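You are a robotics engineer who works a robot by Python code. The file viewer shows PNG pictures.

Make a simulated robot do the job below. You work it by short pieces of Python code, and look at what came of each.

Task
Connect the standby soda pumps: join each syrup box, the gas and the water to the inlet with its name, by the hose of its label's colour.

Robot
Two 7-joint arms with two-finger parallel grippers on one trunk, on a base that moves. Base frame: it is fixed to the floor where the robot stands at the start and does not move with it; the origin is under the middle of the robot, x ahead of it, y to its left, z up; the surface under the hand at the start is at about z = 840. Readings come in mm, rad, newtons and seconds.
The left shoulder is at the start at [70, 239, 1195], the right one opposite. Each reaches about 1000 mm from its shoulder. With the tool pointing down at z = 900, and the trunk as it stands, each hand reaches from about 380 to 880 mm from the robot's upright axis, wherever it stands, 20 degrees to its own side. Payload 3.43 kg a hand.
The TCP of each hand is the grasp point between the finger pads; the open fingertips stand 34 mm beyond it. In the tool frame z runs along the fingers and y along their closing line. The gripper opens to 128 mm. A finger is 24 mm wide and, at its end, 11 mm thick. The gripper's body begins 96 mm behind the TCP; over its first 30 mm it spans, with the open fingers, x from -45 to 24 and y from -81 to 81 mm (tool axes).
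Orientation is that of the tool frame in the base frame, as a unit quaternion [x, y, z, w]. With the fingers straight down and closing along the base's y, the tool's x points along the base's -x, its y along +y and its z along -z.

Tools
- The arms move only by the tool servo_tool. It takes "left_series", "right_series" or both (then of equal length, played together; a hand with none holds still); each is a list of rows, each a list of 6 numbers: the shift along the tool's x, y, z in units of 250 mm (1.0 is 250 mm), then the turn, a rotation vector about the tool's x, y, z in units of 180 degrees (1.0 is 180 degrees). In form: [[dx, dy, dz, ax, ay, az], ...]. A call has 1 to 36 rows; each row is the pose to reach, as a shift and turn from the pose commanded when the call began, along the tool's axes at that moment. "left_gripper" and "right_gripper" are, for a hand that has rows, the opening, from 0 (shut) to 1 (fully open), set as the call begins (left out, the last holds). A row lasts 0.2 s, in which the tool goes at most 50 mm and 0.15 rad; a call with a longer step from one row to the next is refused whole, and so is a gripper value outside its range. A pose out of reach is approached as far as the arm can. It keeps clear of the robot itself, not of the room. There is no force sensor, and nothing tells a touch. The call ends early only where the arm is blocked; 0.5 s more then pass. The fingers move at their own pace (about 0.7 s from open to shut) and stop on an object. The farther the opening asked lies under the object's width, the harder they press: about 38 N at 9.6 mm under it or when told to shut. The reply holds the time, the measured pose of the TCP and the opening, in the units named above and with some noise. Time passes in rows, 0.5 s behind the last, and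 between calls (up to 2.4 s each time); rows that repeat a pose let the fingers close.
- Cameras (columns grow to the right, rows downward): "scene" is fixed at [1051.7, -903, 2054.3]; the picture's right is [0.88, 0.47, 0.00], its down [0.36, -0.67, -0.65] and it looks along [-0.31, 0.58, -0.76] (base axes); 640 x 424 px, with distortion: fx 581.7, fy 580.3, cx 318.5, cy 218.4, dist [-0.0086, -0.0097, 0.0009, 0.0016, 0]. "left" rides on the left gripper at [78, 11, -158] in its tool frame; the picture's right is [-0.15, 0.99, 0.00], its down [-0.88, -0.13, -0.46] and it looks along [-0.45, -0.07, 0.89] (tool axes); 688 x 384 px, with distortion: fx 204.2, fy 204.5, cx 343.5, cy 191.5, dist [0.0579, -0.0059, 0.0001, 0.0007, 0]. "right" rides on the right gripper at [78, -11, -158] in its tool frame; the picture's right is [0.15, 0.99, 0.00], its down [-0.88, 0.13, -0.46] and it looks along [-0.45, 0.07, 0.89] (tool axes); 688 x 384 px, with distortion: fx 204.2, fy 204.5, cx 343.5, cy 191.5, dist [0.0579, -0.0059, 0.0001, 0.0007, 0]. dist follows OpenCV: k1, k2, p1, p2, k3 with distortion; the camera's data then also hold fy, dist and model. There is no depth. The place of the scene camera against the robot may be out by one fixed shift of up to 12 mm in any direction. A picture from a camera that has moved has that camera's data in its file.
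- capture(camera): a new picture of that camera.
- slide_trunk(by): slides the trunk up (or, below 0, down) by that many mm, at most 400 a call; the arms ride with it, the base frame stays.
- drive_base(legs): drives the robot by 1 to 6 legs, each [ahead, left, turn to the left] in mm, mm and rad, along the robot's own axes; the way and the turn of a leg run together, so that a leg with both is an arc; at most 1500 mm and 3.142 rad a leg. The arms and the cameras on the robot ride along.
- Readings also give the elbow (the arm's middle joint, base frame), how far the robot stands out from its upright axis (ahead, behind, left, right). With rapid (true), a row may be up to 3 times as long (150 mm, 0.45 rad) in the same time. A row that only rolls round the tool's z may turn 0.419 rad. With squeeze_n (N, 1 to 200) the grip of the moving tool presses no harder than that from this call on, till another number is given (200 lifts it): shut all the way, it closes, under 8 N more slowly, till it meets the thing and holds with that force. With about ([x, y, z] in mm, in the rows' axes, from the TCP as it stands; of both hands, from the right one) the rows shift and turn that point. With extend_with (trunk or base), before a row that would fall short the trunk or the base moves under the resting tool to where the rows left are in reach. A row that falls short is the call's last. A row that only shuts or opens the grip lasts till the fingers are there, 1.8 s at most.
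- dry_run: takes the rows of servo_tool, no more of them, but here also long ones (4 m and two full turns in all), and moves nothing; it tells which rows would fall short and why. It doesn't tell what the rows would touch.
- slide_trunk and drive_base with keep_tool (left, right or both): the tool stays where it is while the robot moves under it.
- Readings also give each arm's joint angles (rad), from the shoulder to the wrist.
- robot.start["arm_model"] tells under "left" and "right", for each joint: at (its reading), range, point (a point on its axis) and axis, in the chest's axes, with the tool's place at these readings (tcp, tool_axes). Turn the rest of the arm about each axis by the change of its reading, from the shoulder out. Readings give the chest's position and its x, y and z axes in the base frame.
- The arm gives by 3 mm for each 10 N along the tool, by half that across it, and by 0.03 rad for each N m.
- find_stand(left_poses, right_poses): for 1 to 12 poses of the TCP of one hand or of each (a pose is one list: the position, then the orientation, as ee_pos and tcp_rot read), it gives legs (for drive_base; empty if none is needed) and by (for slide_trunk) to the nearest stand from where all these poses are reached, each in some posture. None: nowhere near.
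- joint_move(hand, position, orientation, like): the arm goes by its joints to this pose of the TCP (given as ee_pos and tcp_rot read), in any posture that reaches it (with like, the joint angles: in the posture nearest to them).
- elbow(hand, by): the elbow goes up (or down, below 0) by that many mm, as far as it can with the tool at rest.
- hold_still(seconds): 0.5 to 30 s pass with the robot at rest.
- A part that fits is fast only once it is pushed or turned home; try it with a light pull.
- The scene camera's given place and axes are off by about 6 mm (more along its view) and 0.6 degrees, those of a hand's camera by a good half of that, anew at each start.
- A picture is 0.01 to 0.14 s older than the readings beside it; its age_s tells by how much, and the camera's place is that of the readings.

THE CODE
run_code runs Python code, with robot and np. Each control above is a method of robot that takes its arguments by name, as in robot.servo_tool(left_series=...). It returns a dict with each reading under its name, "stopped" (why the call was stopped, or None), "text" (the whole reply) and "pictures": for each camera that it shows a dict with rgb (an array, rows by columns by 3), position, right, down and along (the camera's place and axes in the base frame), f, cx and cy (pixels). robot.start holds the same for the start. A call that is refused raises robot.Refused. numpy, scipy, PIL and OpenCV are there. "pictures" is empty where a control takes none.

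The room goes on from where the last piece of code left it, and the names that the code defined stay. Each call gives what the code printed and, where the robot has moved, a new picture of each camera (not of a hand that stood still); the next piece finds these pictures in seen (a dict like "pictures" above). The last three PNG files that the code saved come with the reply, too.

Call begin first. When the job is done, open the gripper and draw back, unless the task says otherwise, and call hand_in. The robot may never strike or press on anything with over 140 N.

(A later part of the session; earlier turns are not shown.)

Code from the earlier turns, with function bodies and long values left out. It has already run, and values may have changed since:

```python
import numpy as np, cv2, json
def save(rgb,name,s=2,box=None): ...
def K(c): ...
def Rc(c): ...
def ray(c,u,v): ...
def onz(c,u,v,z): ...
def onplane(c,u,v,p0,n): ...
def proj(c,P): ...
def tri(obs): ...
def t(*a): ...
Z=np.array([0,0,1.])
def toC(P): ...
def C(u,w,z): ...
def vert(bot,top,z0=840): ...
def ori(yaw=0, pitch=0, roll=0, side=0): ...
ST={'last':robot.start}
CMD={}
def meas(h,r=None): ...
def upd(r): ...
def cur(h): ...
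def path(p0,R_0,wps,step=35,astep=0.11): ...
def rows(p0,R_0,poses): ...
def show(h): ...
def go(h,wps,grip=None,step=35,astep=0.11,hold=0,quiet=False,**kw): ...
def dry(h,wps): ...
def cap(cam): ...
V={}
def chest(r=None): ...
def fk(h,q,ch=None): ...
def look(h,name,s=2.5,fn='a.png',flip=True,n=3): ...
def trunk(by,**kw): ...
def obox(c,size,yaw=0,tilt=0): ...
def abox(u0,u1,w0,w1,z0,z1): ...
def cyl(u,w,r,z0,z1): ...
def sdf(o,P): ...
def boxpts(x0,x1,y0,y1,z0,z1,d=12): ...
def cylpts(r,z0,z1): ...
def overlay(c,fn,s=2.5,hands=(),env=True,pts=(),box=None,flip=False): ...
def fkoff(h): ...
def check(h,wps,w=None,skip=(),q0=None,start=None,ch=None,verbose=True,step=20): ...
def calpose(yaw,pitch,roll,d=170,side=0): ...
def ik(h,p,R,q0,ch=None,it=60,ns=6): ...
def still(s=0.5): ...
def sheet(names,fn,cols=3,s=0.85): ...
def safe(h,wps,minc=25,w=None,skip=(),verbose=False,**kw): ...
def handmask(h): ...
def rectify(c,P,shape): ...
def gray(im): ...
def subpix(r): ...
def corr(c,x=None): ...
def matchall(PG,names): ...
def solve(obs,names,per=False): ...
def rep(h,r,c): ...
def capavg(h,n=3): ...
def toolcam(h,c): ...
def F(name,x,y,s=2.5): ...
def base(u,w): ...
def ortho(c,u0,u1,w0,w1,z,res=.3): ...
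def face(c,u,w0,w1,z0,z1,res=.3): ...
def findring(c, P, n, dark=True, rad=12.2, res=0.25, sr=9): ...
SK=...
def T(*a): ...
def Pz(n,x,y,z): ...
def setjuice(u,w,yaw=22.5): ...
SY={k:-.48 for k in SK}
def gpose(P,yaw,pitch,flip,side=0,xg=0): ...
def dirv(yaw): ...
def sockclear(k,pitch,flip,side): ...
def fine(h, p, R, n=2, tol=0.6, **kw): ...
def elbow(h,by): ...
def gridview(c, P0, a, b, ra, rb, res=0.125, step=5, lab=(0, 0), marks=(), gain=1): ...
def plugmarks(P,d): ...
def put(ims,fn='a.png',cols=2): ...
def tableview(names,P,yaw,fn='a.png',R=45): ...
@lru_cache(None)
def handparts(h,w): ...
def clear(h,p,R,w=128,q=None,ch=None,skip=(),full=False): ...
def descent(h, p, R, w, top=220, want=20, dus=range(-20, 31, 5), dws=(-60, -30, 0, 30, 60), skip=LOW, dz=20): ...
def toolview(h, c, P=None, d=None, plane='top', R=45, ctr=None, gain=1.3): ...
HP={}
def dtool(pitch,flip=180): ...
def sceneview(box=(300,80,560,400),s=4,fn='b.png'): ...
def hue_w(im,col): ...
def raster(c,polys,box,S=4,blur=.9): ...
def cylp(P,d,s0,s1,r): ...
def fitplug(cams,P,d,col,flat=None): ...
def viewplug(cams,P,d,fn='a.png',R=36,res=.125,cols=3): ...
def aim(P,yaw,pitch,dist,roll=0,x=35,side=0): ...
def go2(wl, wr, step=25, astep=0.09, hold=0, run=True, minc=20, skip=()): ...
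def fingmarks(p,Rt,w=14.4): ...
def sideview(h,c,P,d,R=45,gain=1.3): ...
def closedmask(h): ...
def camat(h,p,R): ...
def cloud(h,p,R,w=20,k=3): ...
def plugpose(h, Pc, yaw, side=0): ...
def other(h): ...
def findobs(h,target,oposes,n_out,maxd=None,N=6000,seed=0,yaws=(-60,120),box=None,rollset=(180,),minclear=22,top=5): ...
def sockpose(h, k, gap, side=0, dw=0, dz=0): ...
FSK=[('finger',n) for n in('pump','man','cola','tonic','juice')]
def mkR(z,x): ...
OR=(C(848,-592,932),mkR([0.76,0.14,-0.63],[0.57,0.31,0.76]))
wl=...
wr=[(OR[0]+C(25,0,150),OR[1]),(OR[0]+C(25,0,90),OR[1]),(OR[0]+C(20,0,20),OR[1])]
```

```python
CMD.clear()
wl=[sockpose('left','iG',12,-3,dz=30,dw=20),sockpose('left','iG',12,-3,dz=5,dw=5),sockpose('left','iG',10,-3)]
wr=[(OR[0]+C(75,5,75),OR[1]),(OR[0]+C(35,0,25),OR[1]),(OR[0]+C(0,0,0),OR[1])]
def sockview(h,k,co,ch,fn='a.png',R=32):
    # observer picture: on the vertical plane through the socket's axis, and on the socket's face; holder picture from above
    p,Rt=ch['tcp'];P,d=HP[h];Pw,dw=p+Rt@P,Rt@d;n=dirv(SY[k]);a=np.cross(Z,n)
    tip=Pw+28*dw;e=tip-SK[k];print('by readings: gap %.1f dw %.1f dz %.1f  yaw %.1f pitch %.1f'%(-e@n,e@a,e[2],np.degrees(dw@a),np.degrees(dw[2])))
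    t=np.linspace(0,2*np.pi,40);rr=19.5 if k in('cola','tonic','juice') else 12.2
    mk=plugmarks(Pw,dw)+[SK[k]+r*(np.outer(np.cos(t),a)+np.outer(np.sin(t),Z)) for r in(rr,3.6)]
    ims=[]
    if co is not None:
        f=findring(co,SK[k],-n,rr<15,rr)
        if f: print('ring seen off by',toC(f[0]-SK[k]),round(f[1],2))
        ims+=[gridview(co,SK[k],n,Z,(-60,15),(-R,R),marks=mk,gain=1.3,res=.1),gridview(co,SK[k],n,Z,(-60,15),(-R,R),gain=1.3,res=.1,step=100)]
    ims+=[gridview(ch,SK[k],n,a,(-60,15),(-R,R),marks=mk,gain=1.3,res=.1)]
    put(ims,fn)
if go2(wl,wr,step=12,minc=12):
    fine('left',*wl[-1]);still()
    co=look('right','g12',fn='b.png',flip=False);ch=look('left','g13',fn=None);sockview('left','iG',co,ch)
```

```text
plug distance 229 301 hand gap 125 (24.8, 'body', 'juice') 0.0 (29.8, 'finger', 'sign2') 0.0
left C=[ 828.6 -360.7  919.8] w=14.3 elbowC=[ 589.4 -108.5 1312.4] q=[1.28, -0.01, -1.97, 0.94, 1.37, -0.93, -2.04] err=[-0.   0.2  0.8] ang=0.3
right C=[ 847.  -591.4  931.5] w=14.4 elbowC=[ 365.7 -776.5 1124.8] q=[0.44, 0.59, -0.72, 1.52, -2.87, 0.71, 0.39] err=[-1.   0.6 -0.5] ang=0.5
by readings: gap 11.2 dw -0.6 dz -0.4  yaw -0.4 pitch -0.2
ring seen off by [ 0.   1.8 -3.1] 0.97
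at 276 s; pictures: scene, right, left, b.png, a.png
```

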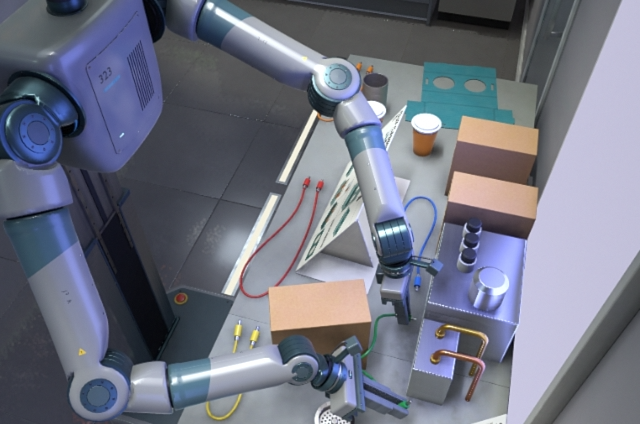

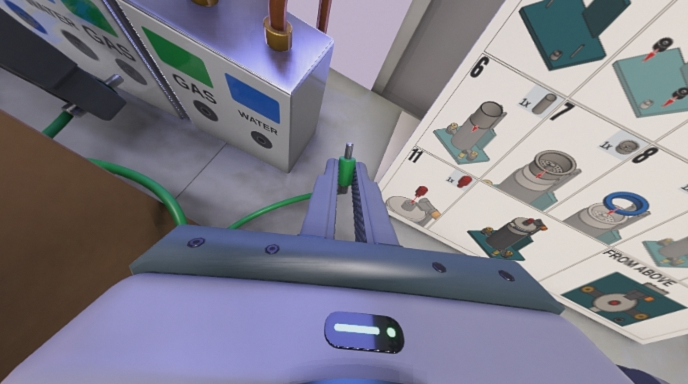

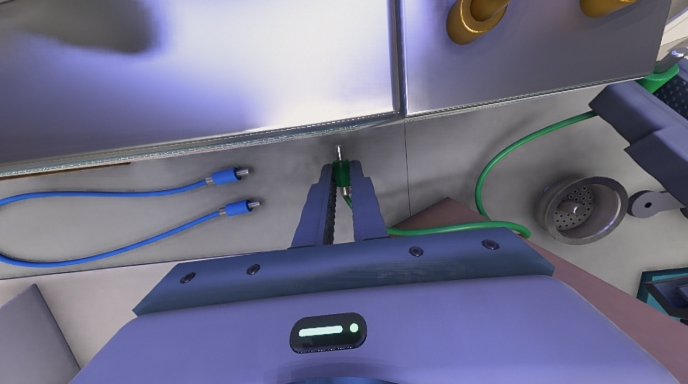

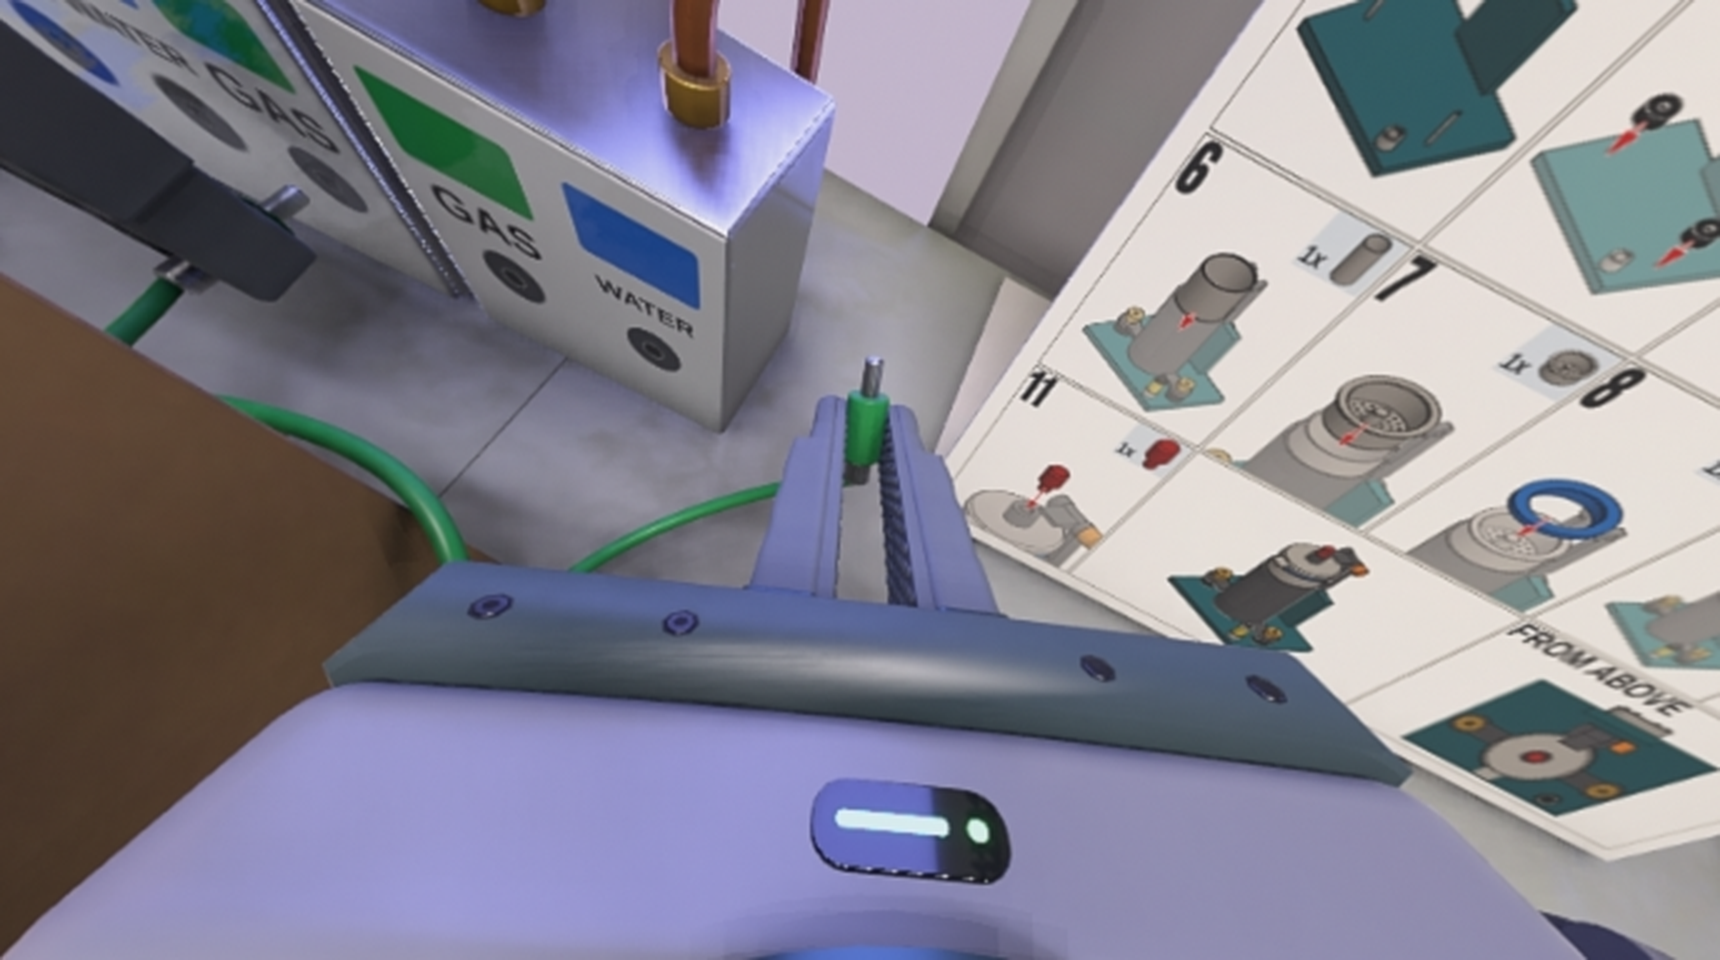

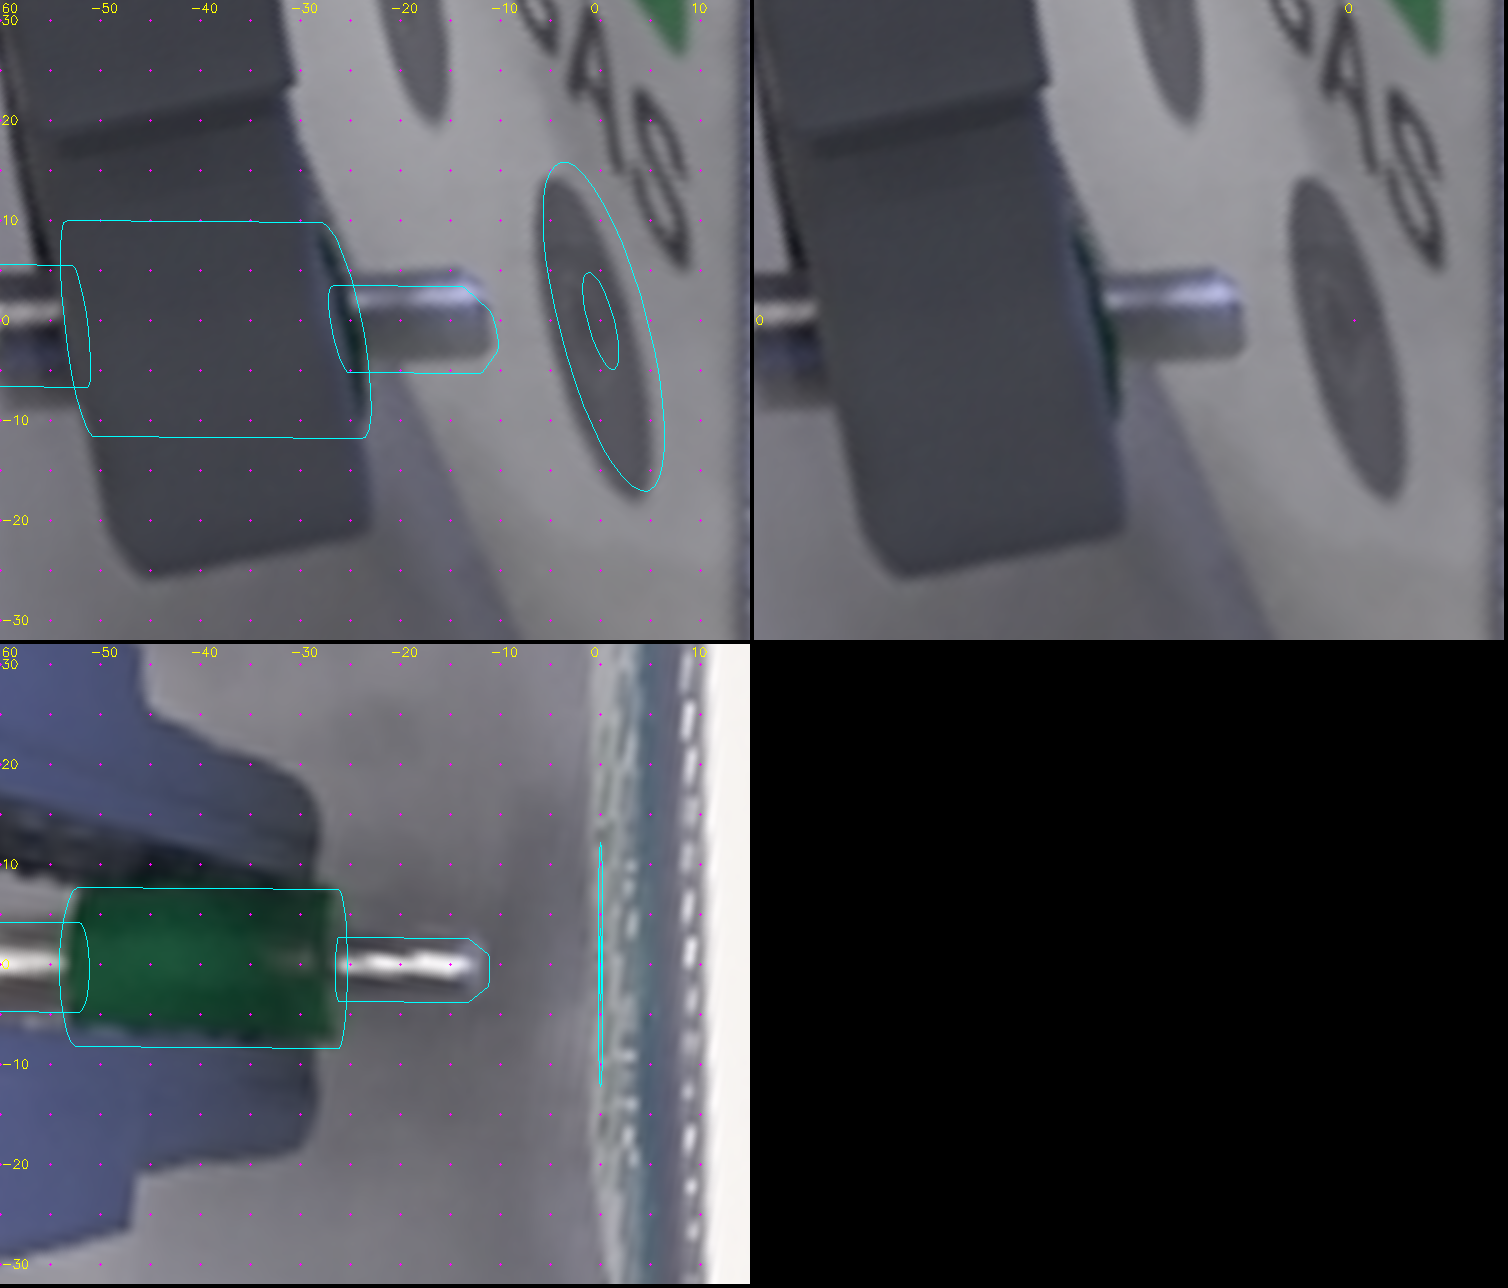

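```python
n_=dirv(-.48);a_=np.cross(Z,n_);P0=SK['iC'].copy();P0[2]=1010
ims=[]
for nm,cx in(('g11',115),('g11',-115),('g13',-115),('r5',115),('r5',-115),('r7',-115)):
    ims.append(gridview(V[nm],P0+cx*a_,-a_,n_,(-20,20),(-15,25),res=.08,lab=(-cx,0)))
put(ims,cols=3)
for nm in('g11','g13'): print(toC(V[nm]['position']),toC(V[nm]['tcp'][0]-V[nm]['read'][0]))
```

```text
[ 868.  -324.9 1162. ] [ 0.4 -0.4 -0.3]
[ 870.8 -365.  1091.8] [ 0.1 -0.3  0.7]
at 276 s; pictures: a.png
```

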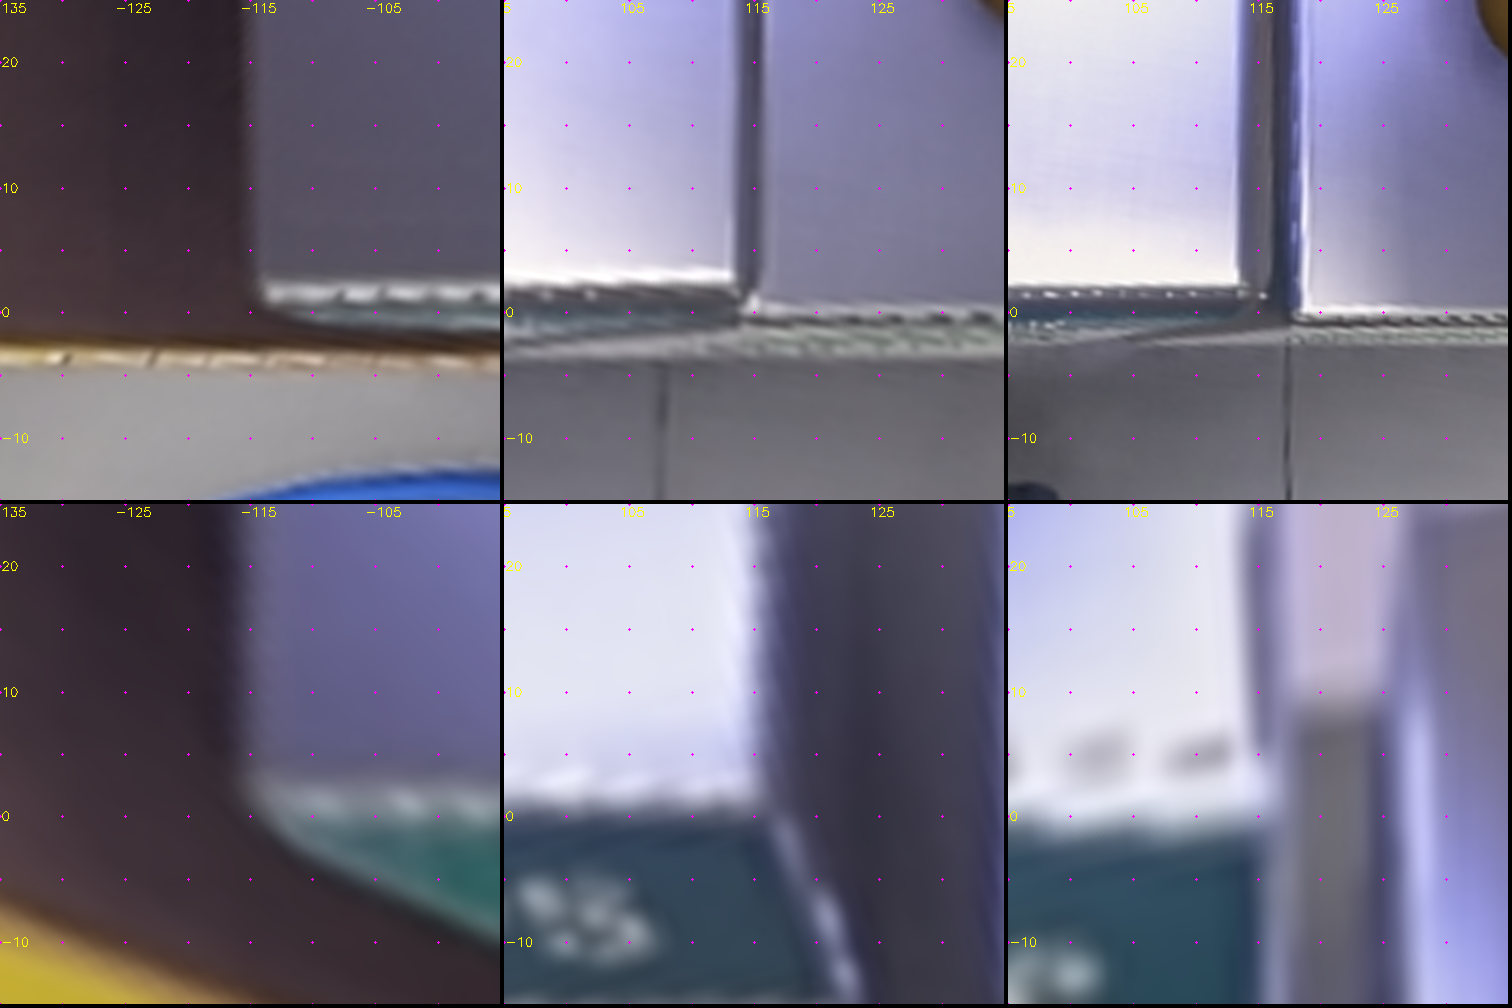

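```python
HP['left']=[np.array([1.3,0,27.7]),dtool(11)]
def near(h,k,gap,side,dw=0,dz=0,obs=True,tol=.4):
    t=sockpose(h,k,gap,side,dw,dz);CMD.pop(h,None);go(h,t,step=5,quiet=True,hold=1);fine(h,*t,n=3,tol=tol);still()
    return check_sock(h,k,obs)
def check_sock(h,k,obs=True):
    co=look(other(h),'co',fn=None) if obs else None
    ch=look(h,'ch',fn=None);sockview(h,k,co,ch);show(h)
near('left','iG',4,-3)
```

```text
by readings: gap 3.6 dw -1.3 dz 0.2  yaw 0.3 pitch 0.0
ring seen off by [ 0.   1.5 -2.4] 0.86
left C=[ 836.7 -362.2  916.8] w=14.3 elbowC=[ 585.5 -123.8 1303.2] q=[1.26, -0.04, -1.95, 0.85, 1.4, -0.94, -2.11] err=[ 0.7 -1.2 -0.4] ang=0.3
at 279 s; pictures: scene, left, a.png
```

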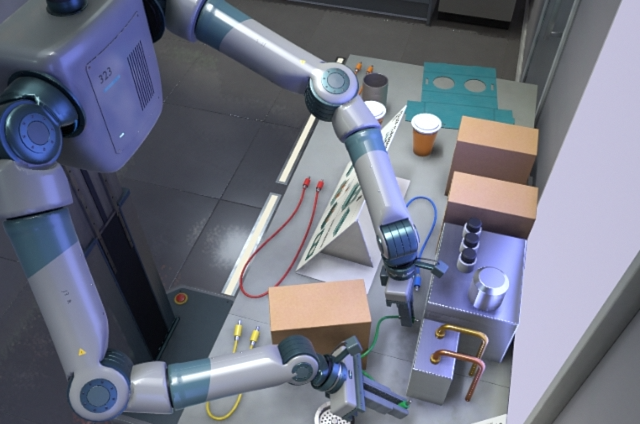

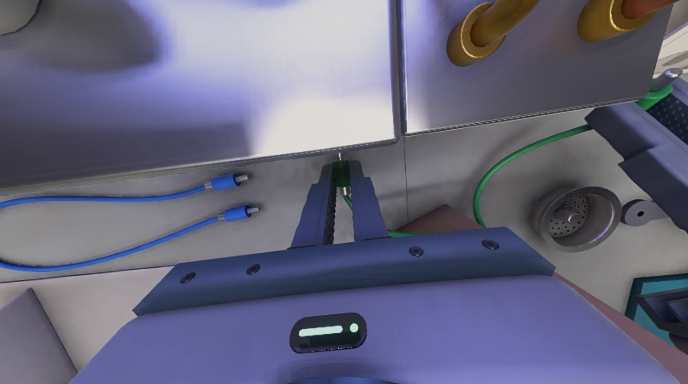

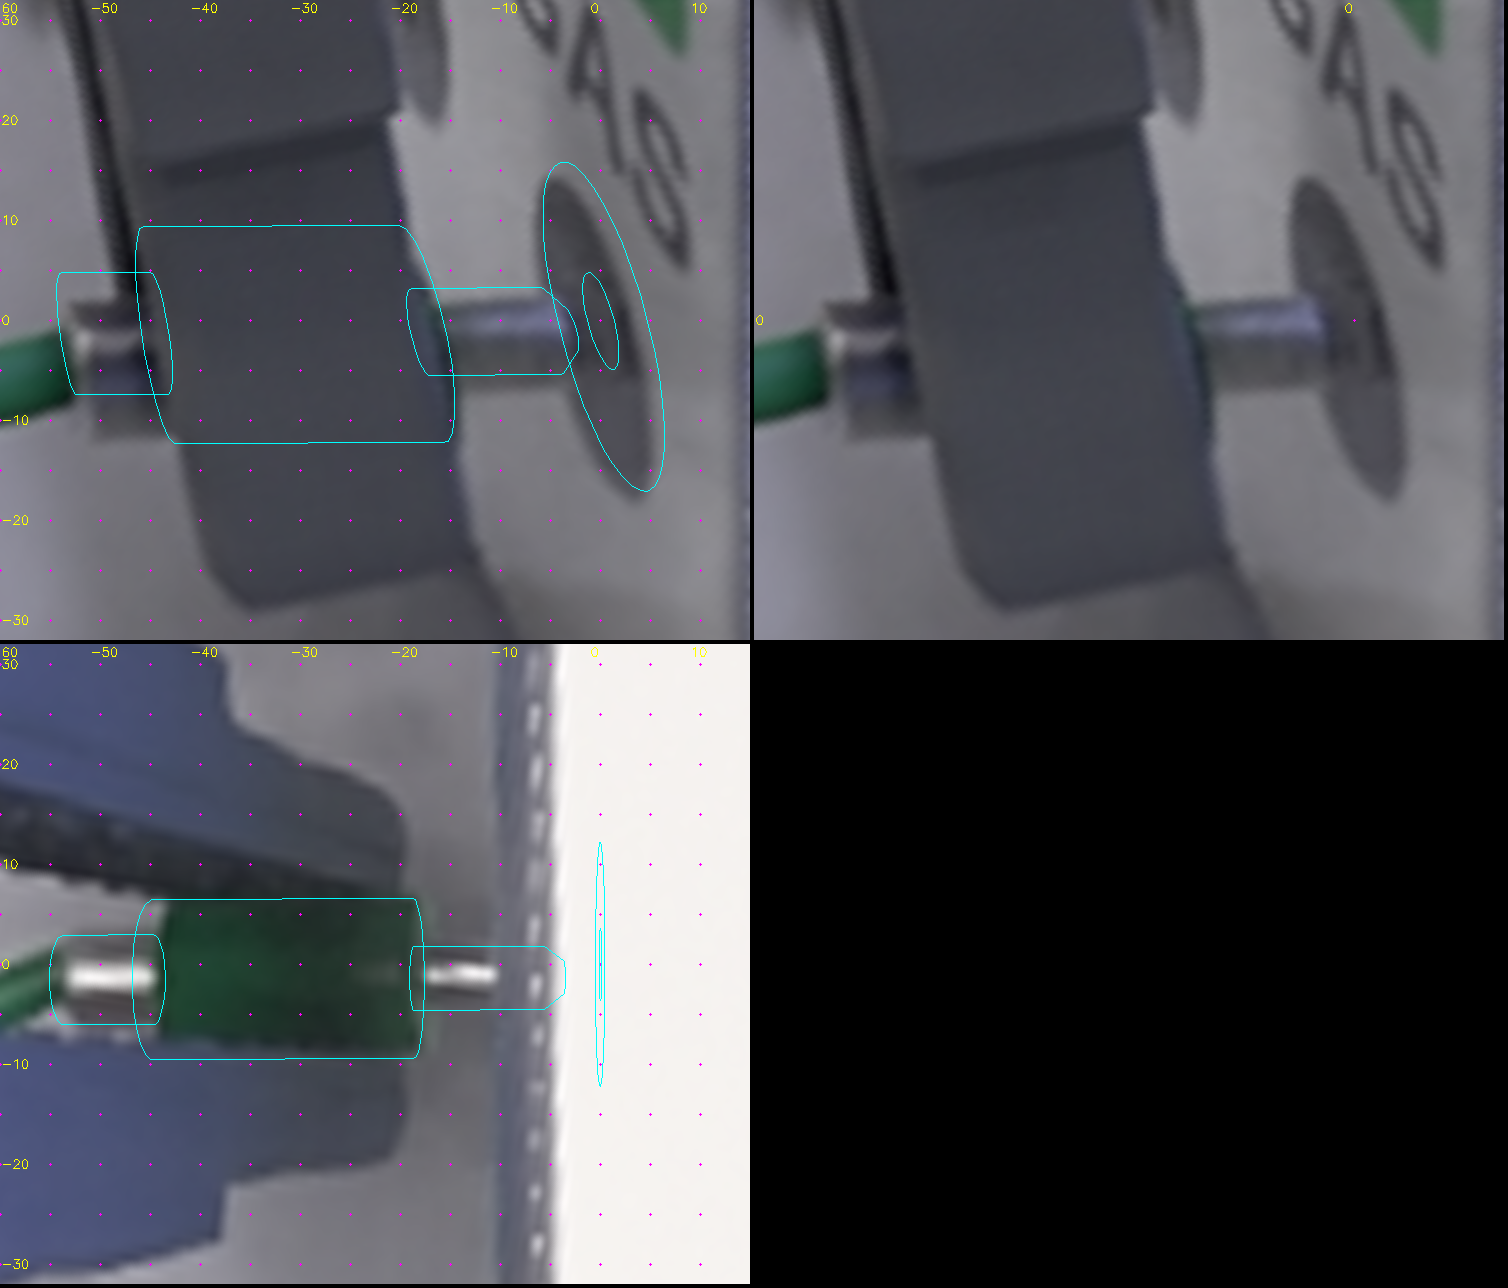

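```python
def retip(h,pitch,dx=0,dz=0):
    P,d=HP[h];tip=P+28*d+np.array([dx,0,dz]);d=dtool(pitch,180 if d[0]>0 else 0);HP[h]=[tip-28*d,d]
def tiperr(h,k):
    p,R=meas(h);P,d=HP[h];n=dirv(SY[k]);e=p+R@(P+28*d)-SK[k];return np.array([-e@n,e@np.cross(Z,n),e[2]])
def nudge(h,k,dn=0,dw=0,dz=0,hold=0,step=3):
    p,R=cur(h);n=dirv(SY[k]);go(h,(p+dn*n+dw*np.cross(Z,n)+dz*Z,R),quiet=True,hold=hold,step=step)
def push(h,k,total,step=2,lag=3.5):
    g0=tiperr(h,k)[0];s=0
    while s<total-1e-6:
        d=min(step,total-s);nudge(h,k,d);s+=d;e=tiperr(h,k);lg=e[0]-(g0-s)
        print('cmd %.1f'%(g0-s),'gap,dw,dz',e,'lag %.1f'%lg,ST['last'][h+'_gripper_width'])
        if lg>lag: return False
    return True
retip('left',8.3,dz=.3)
print(clear('left',*sockpose('left','iG',-15,-3),16,skip=FSK))
t=sockpose('left','iG',3.5,-3);CMD.clear();go('left',t,hold=1,quiet=True);print(tiperr('left','iG'))
for i in range(3):
    e=tiperr('left','iG')
    if np.abs(e[1:]).max()<.5: break
    nudge('left','iG',0,-.7*e[1],-.7*e[2],hold=2);print(tiperr('left','iG'))
check_sock('left','iG')
```

```text
(8.2, 'body', 'pump')
[ 5.1  0.4 -1. ]
[ 4.  -0.6 -0.7]
[3.3 0.5 0.8]
[3.5 0.2 0.7]
by readings: gap 4.1 dw 0.2 dz 1.2  yaw -0.0 pitch 0.2
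ring seen off by [ 0.   1.7 -1.6] 0.78
left C=[ 837.8 -360.6  919.7] w=14.3 elbowC=[ 583.3 -128.7 1304.1] q=[1.25, -0.05, -1.91, 0.8, 1.46, -0.98, -2.2] err=[-0.   0.6  0.1] ang=0.2
at 282 s; pictures: scene, left, a.png
```

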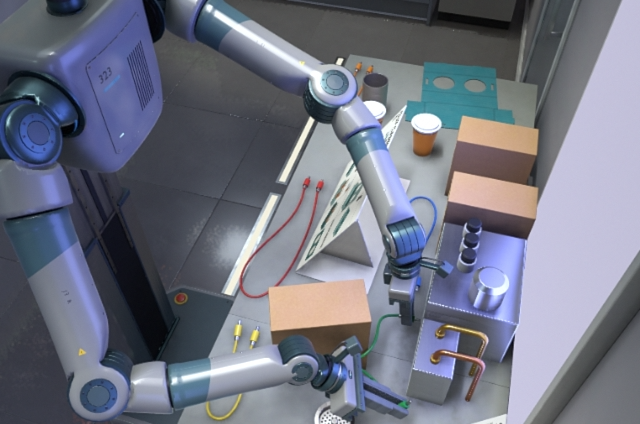

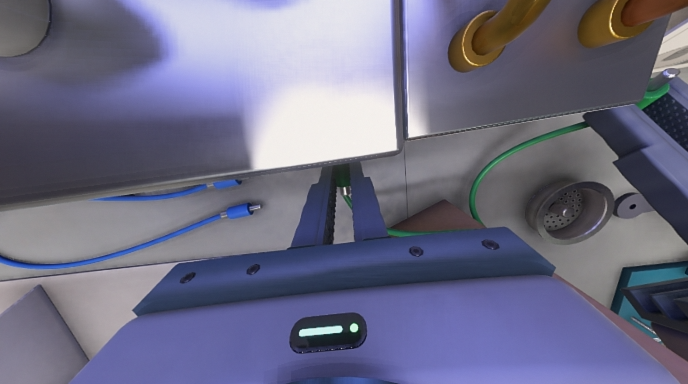

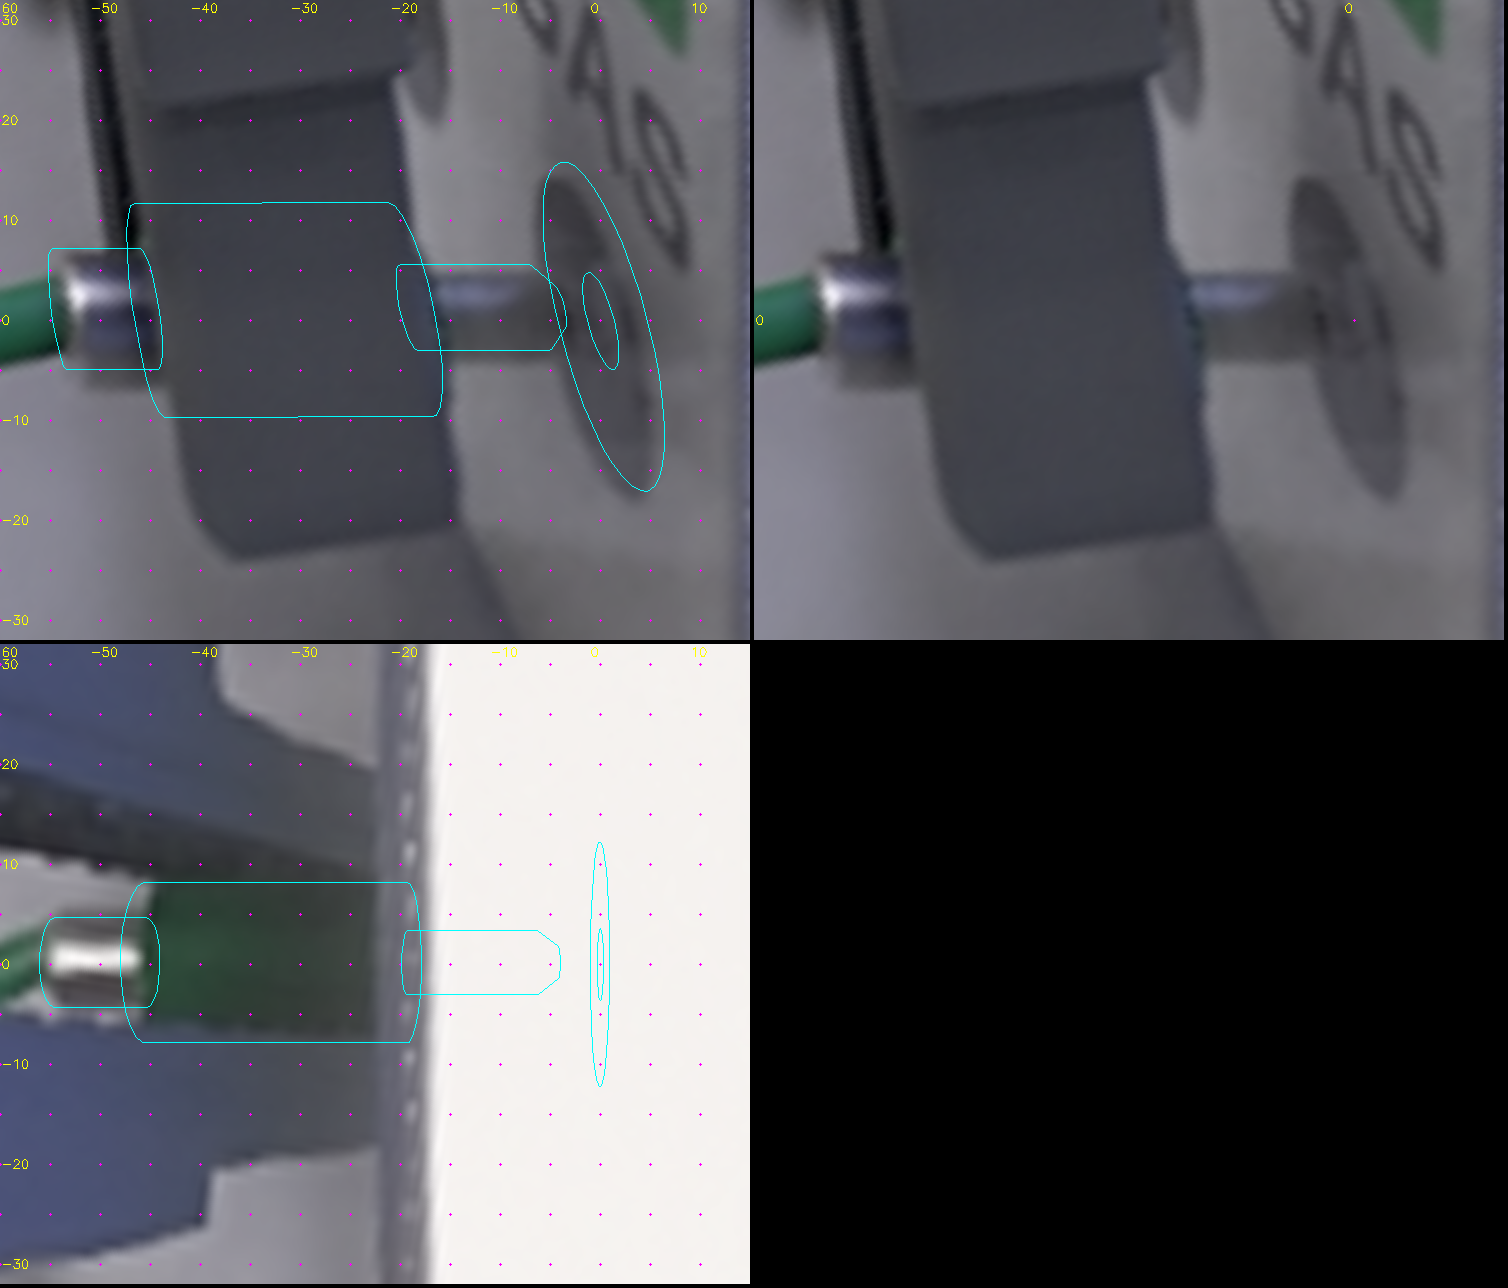

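```python
nudge('left','iG',0,-.4,-1.6,hold=2);print(tiperr('left','iG'))
push('left','iG',8)
check_sock('left','iG')
```

```text
[ 4.2 -1.2 -0.2]
cmd 2.2 gap,dw,dz [ 1.5 -0.2 -1.2] lag -0.8 14.3
cmd 0.2 gap,dw,dz [ 0.6 -2.8 -0.5] lag 0.4 14.3
cmd -1.8 gap,dw,dz [ 0.5 -2.8 -0.5] lag 2.3 14.3
cmd -3.8 gap,dw,dz [ 0.5 -2.8 -0.6] lag 4.3 14.3
by readings: gap 0.9 dw -1.9 dz -0.0  yaw -0.1 pitch -0.5
ring seen off by [ 0.  1. -1.] 0.76
left C=[ 841.  -363.7  918.8] w=14.3 elbowC=[ 578.8 -142.5 1298.5] q=[1.24, -0.08, -1.89, 0.72, 1.48, -1.0, -2.26] err=[-4.8 -2.1  0.8] ang=0.5
at 285 s; pictures: scene, left, a.png
```

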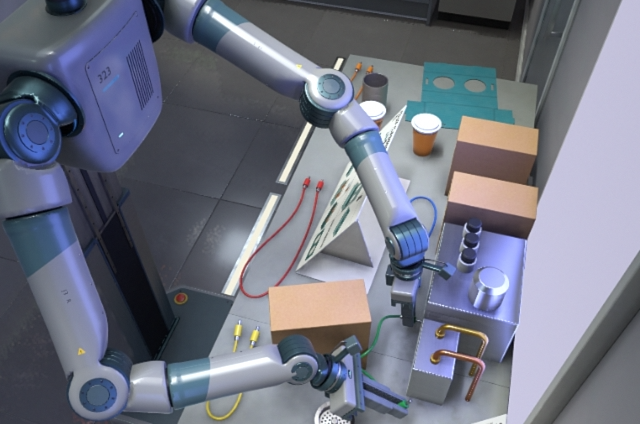

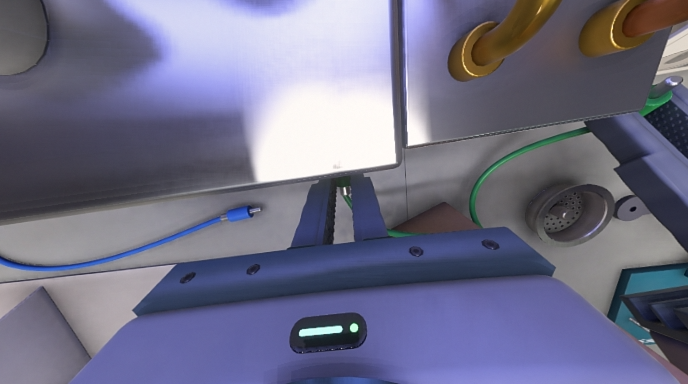

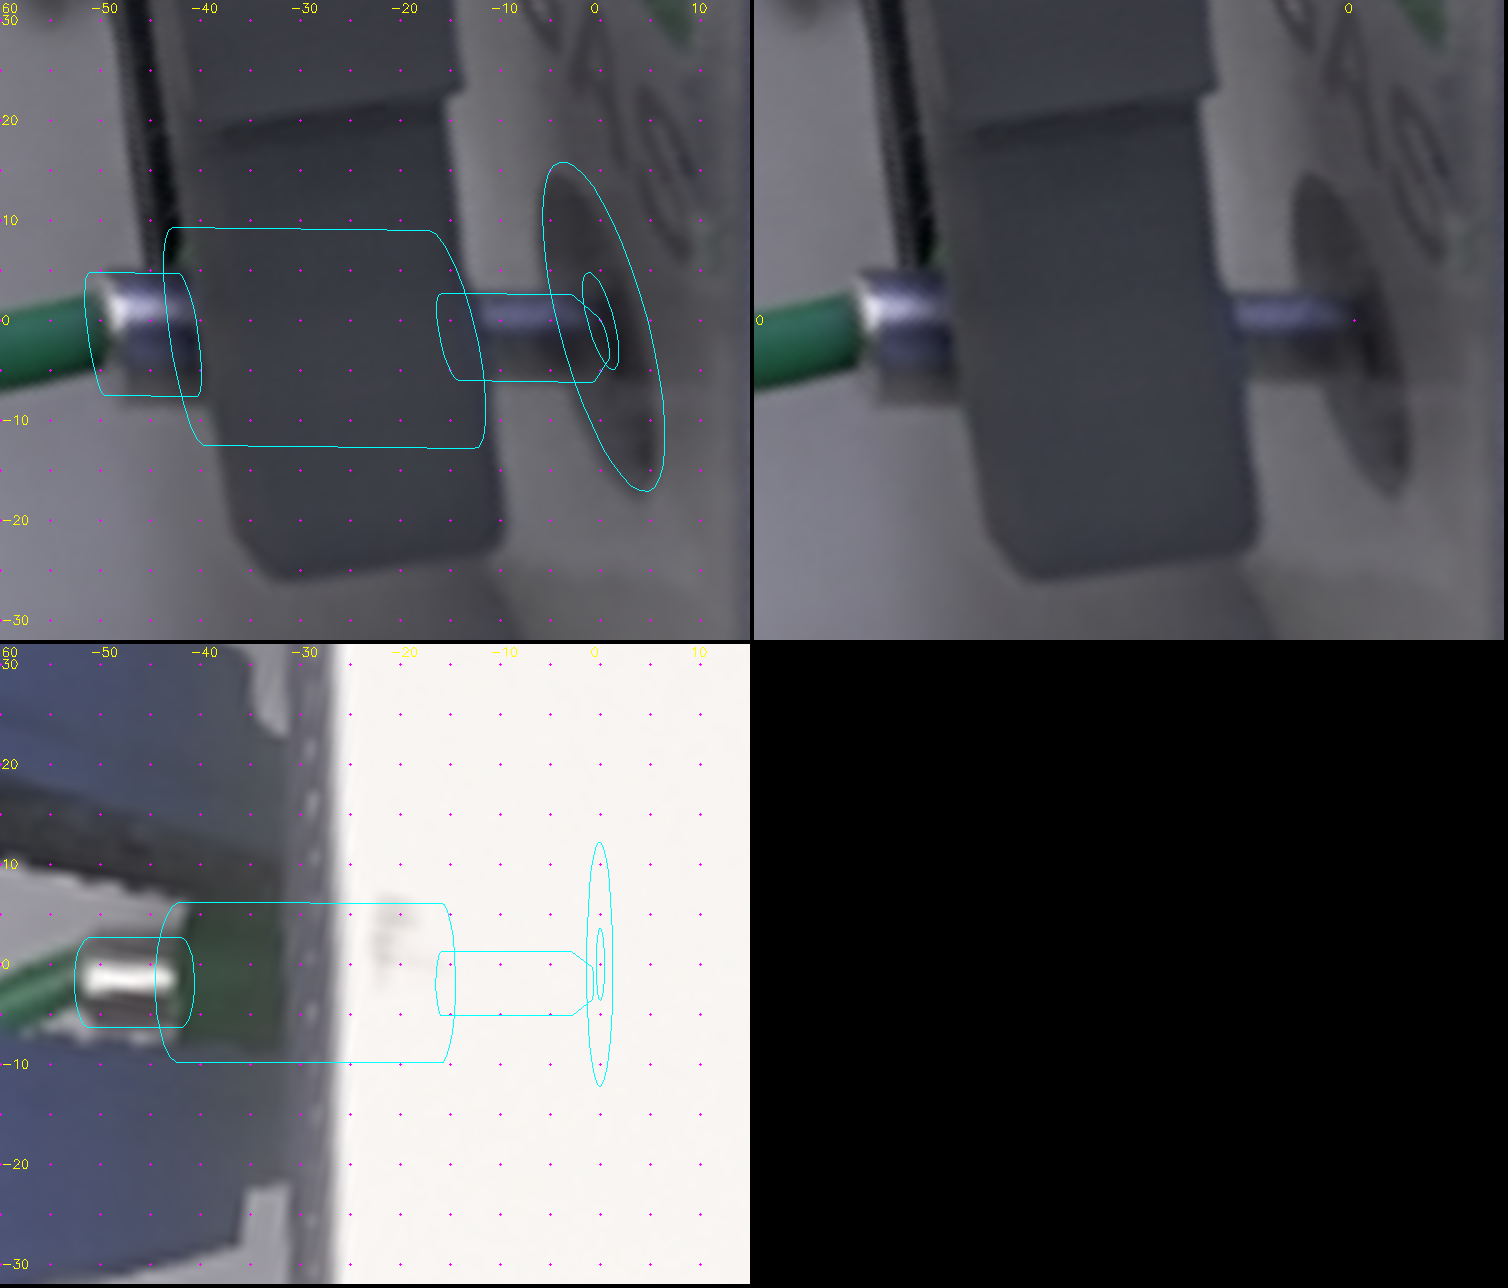

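```python
V['ch0']=V['ch'];V['co0']=V['co']
nudge('left','iG',-5.5,hold=2);print(tiperr('left','iG'))
check_sock('left','iG')
def cornerview(nms,fn='b.png'):
    ims=[]
    for nm in nms:
        c=V[nm];p,Rt=c['tcp'];P,d=HP[c['hand']];print(nm,'tip dw by pose',round(float((p+Rt@(P+28*d)-SK['iG'])@a_),2))
        ims.append(gridview(c,P0-115*a_,-a_,n_,(-10,10),(-6,14),res=.04,lab=(115,0),step=1))
    put(ims,fn,cols=3)
cornerview(['g13','ch0','ch'])
```

```text
[ 0.5 -1.2 -1.2]
by readings: gap 0.7 dw -1.8 dz -0.7  yaw -0.1 pitch 0.1
ring seen off by [ 0.   1.1 -0.7] 0.76
left C=[ 840.7 -362.1  917.8] w=14.3 elbowC=[ 582.  -138.  1299.1] q=[1.24, -0.07, -1.9, 0.75, 1.47, -0.99, -2.23] err=[ 0.4 -0.5 -0.2] ang=0.2
g13 tip dw by pose -0.5
ch0 tip dw by pose -1.92
ch tip dw by pose -1.75
at 286 s; pictures: scene, a.png, b.png
```

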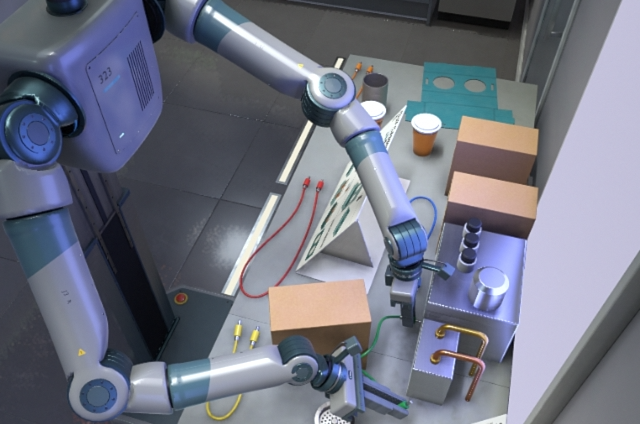

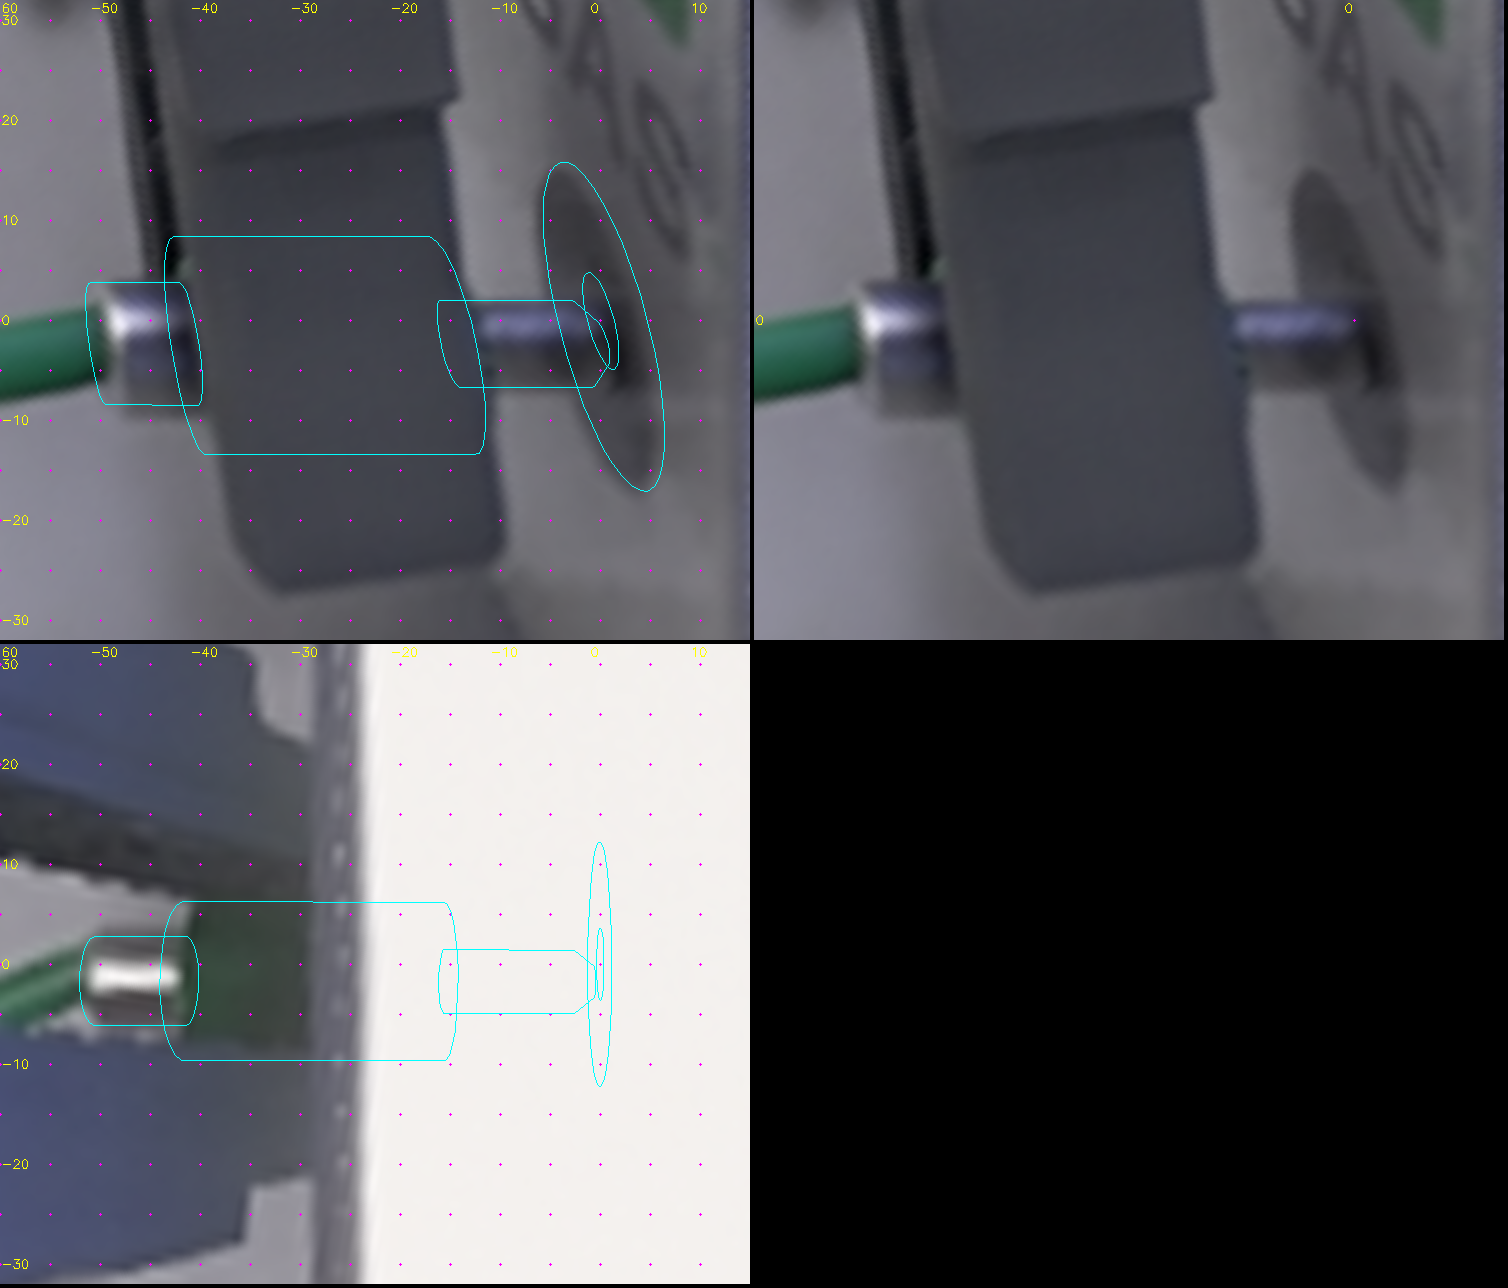

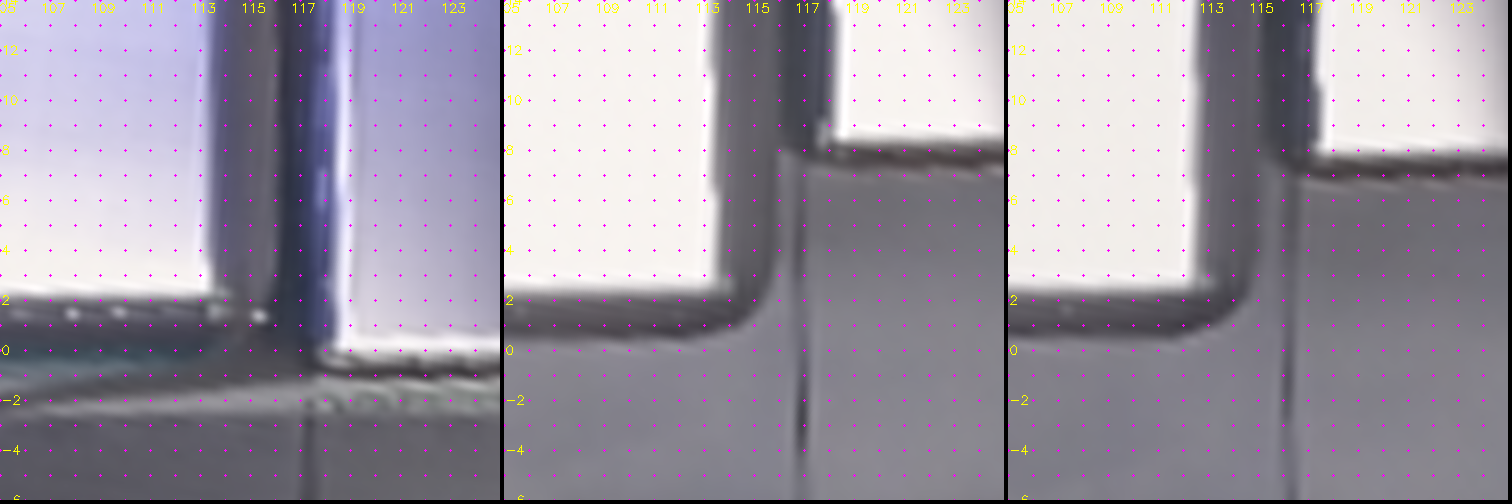

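```python
nudge('left','iG',1.2);print(tiperr('left','iG'))
for i in range(5):
    nudge('left','iG',0,.7,0,hold=1);e=tiperr('left','iG');print(i,e)
    if e[0]<-.8: break
check_sock('left','iG');cornerview(['ch'])
```

```text
[-0.7 -1.3 -0.5]
0 [-0.7 -1.2 -0.5]
1 [-0.8 -0.9 -0.4]
2 [-1.2 -0.7 -0.6]
by readings: gap -0.6 dw -0.5 dz -0.1  yaw -0.1 pitch -0.0
ring seen off by [ 0.   1.8 -0.6] 0.75
left C=[ 842.5 -361.7  918.5] w=14.3 elbowC=[ 581.2 -137.5 1300.3] q=[1.24, -0.07, -1.9, 0.74, 1.47, -0.99, -2.24] err=[ 1.  -2.2  0.5] ang=0.1
ch tip dw by pose -0.49
at 288 s; pictures: scene, a.png, b.png
```

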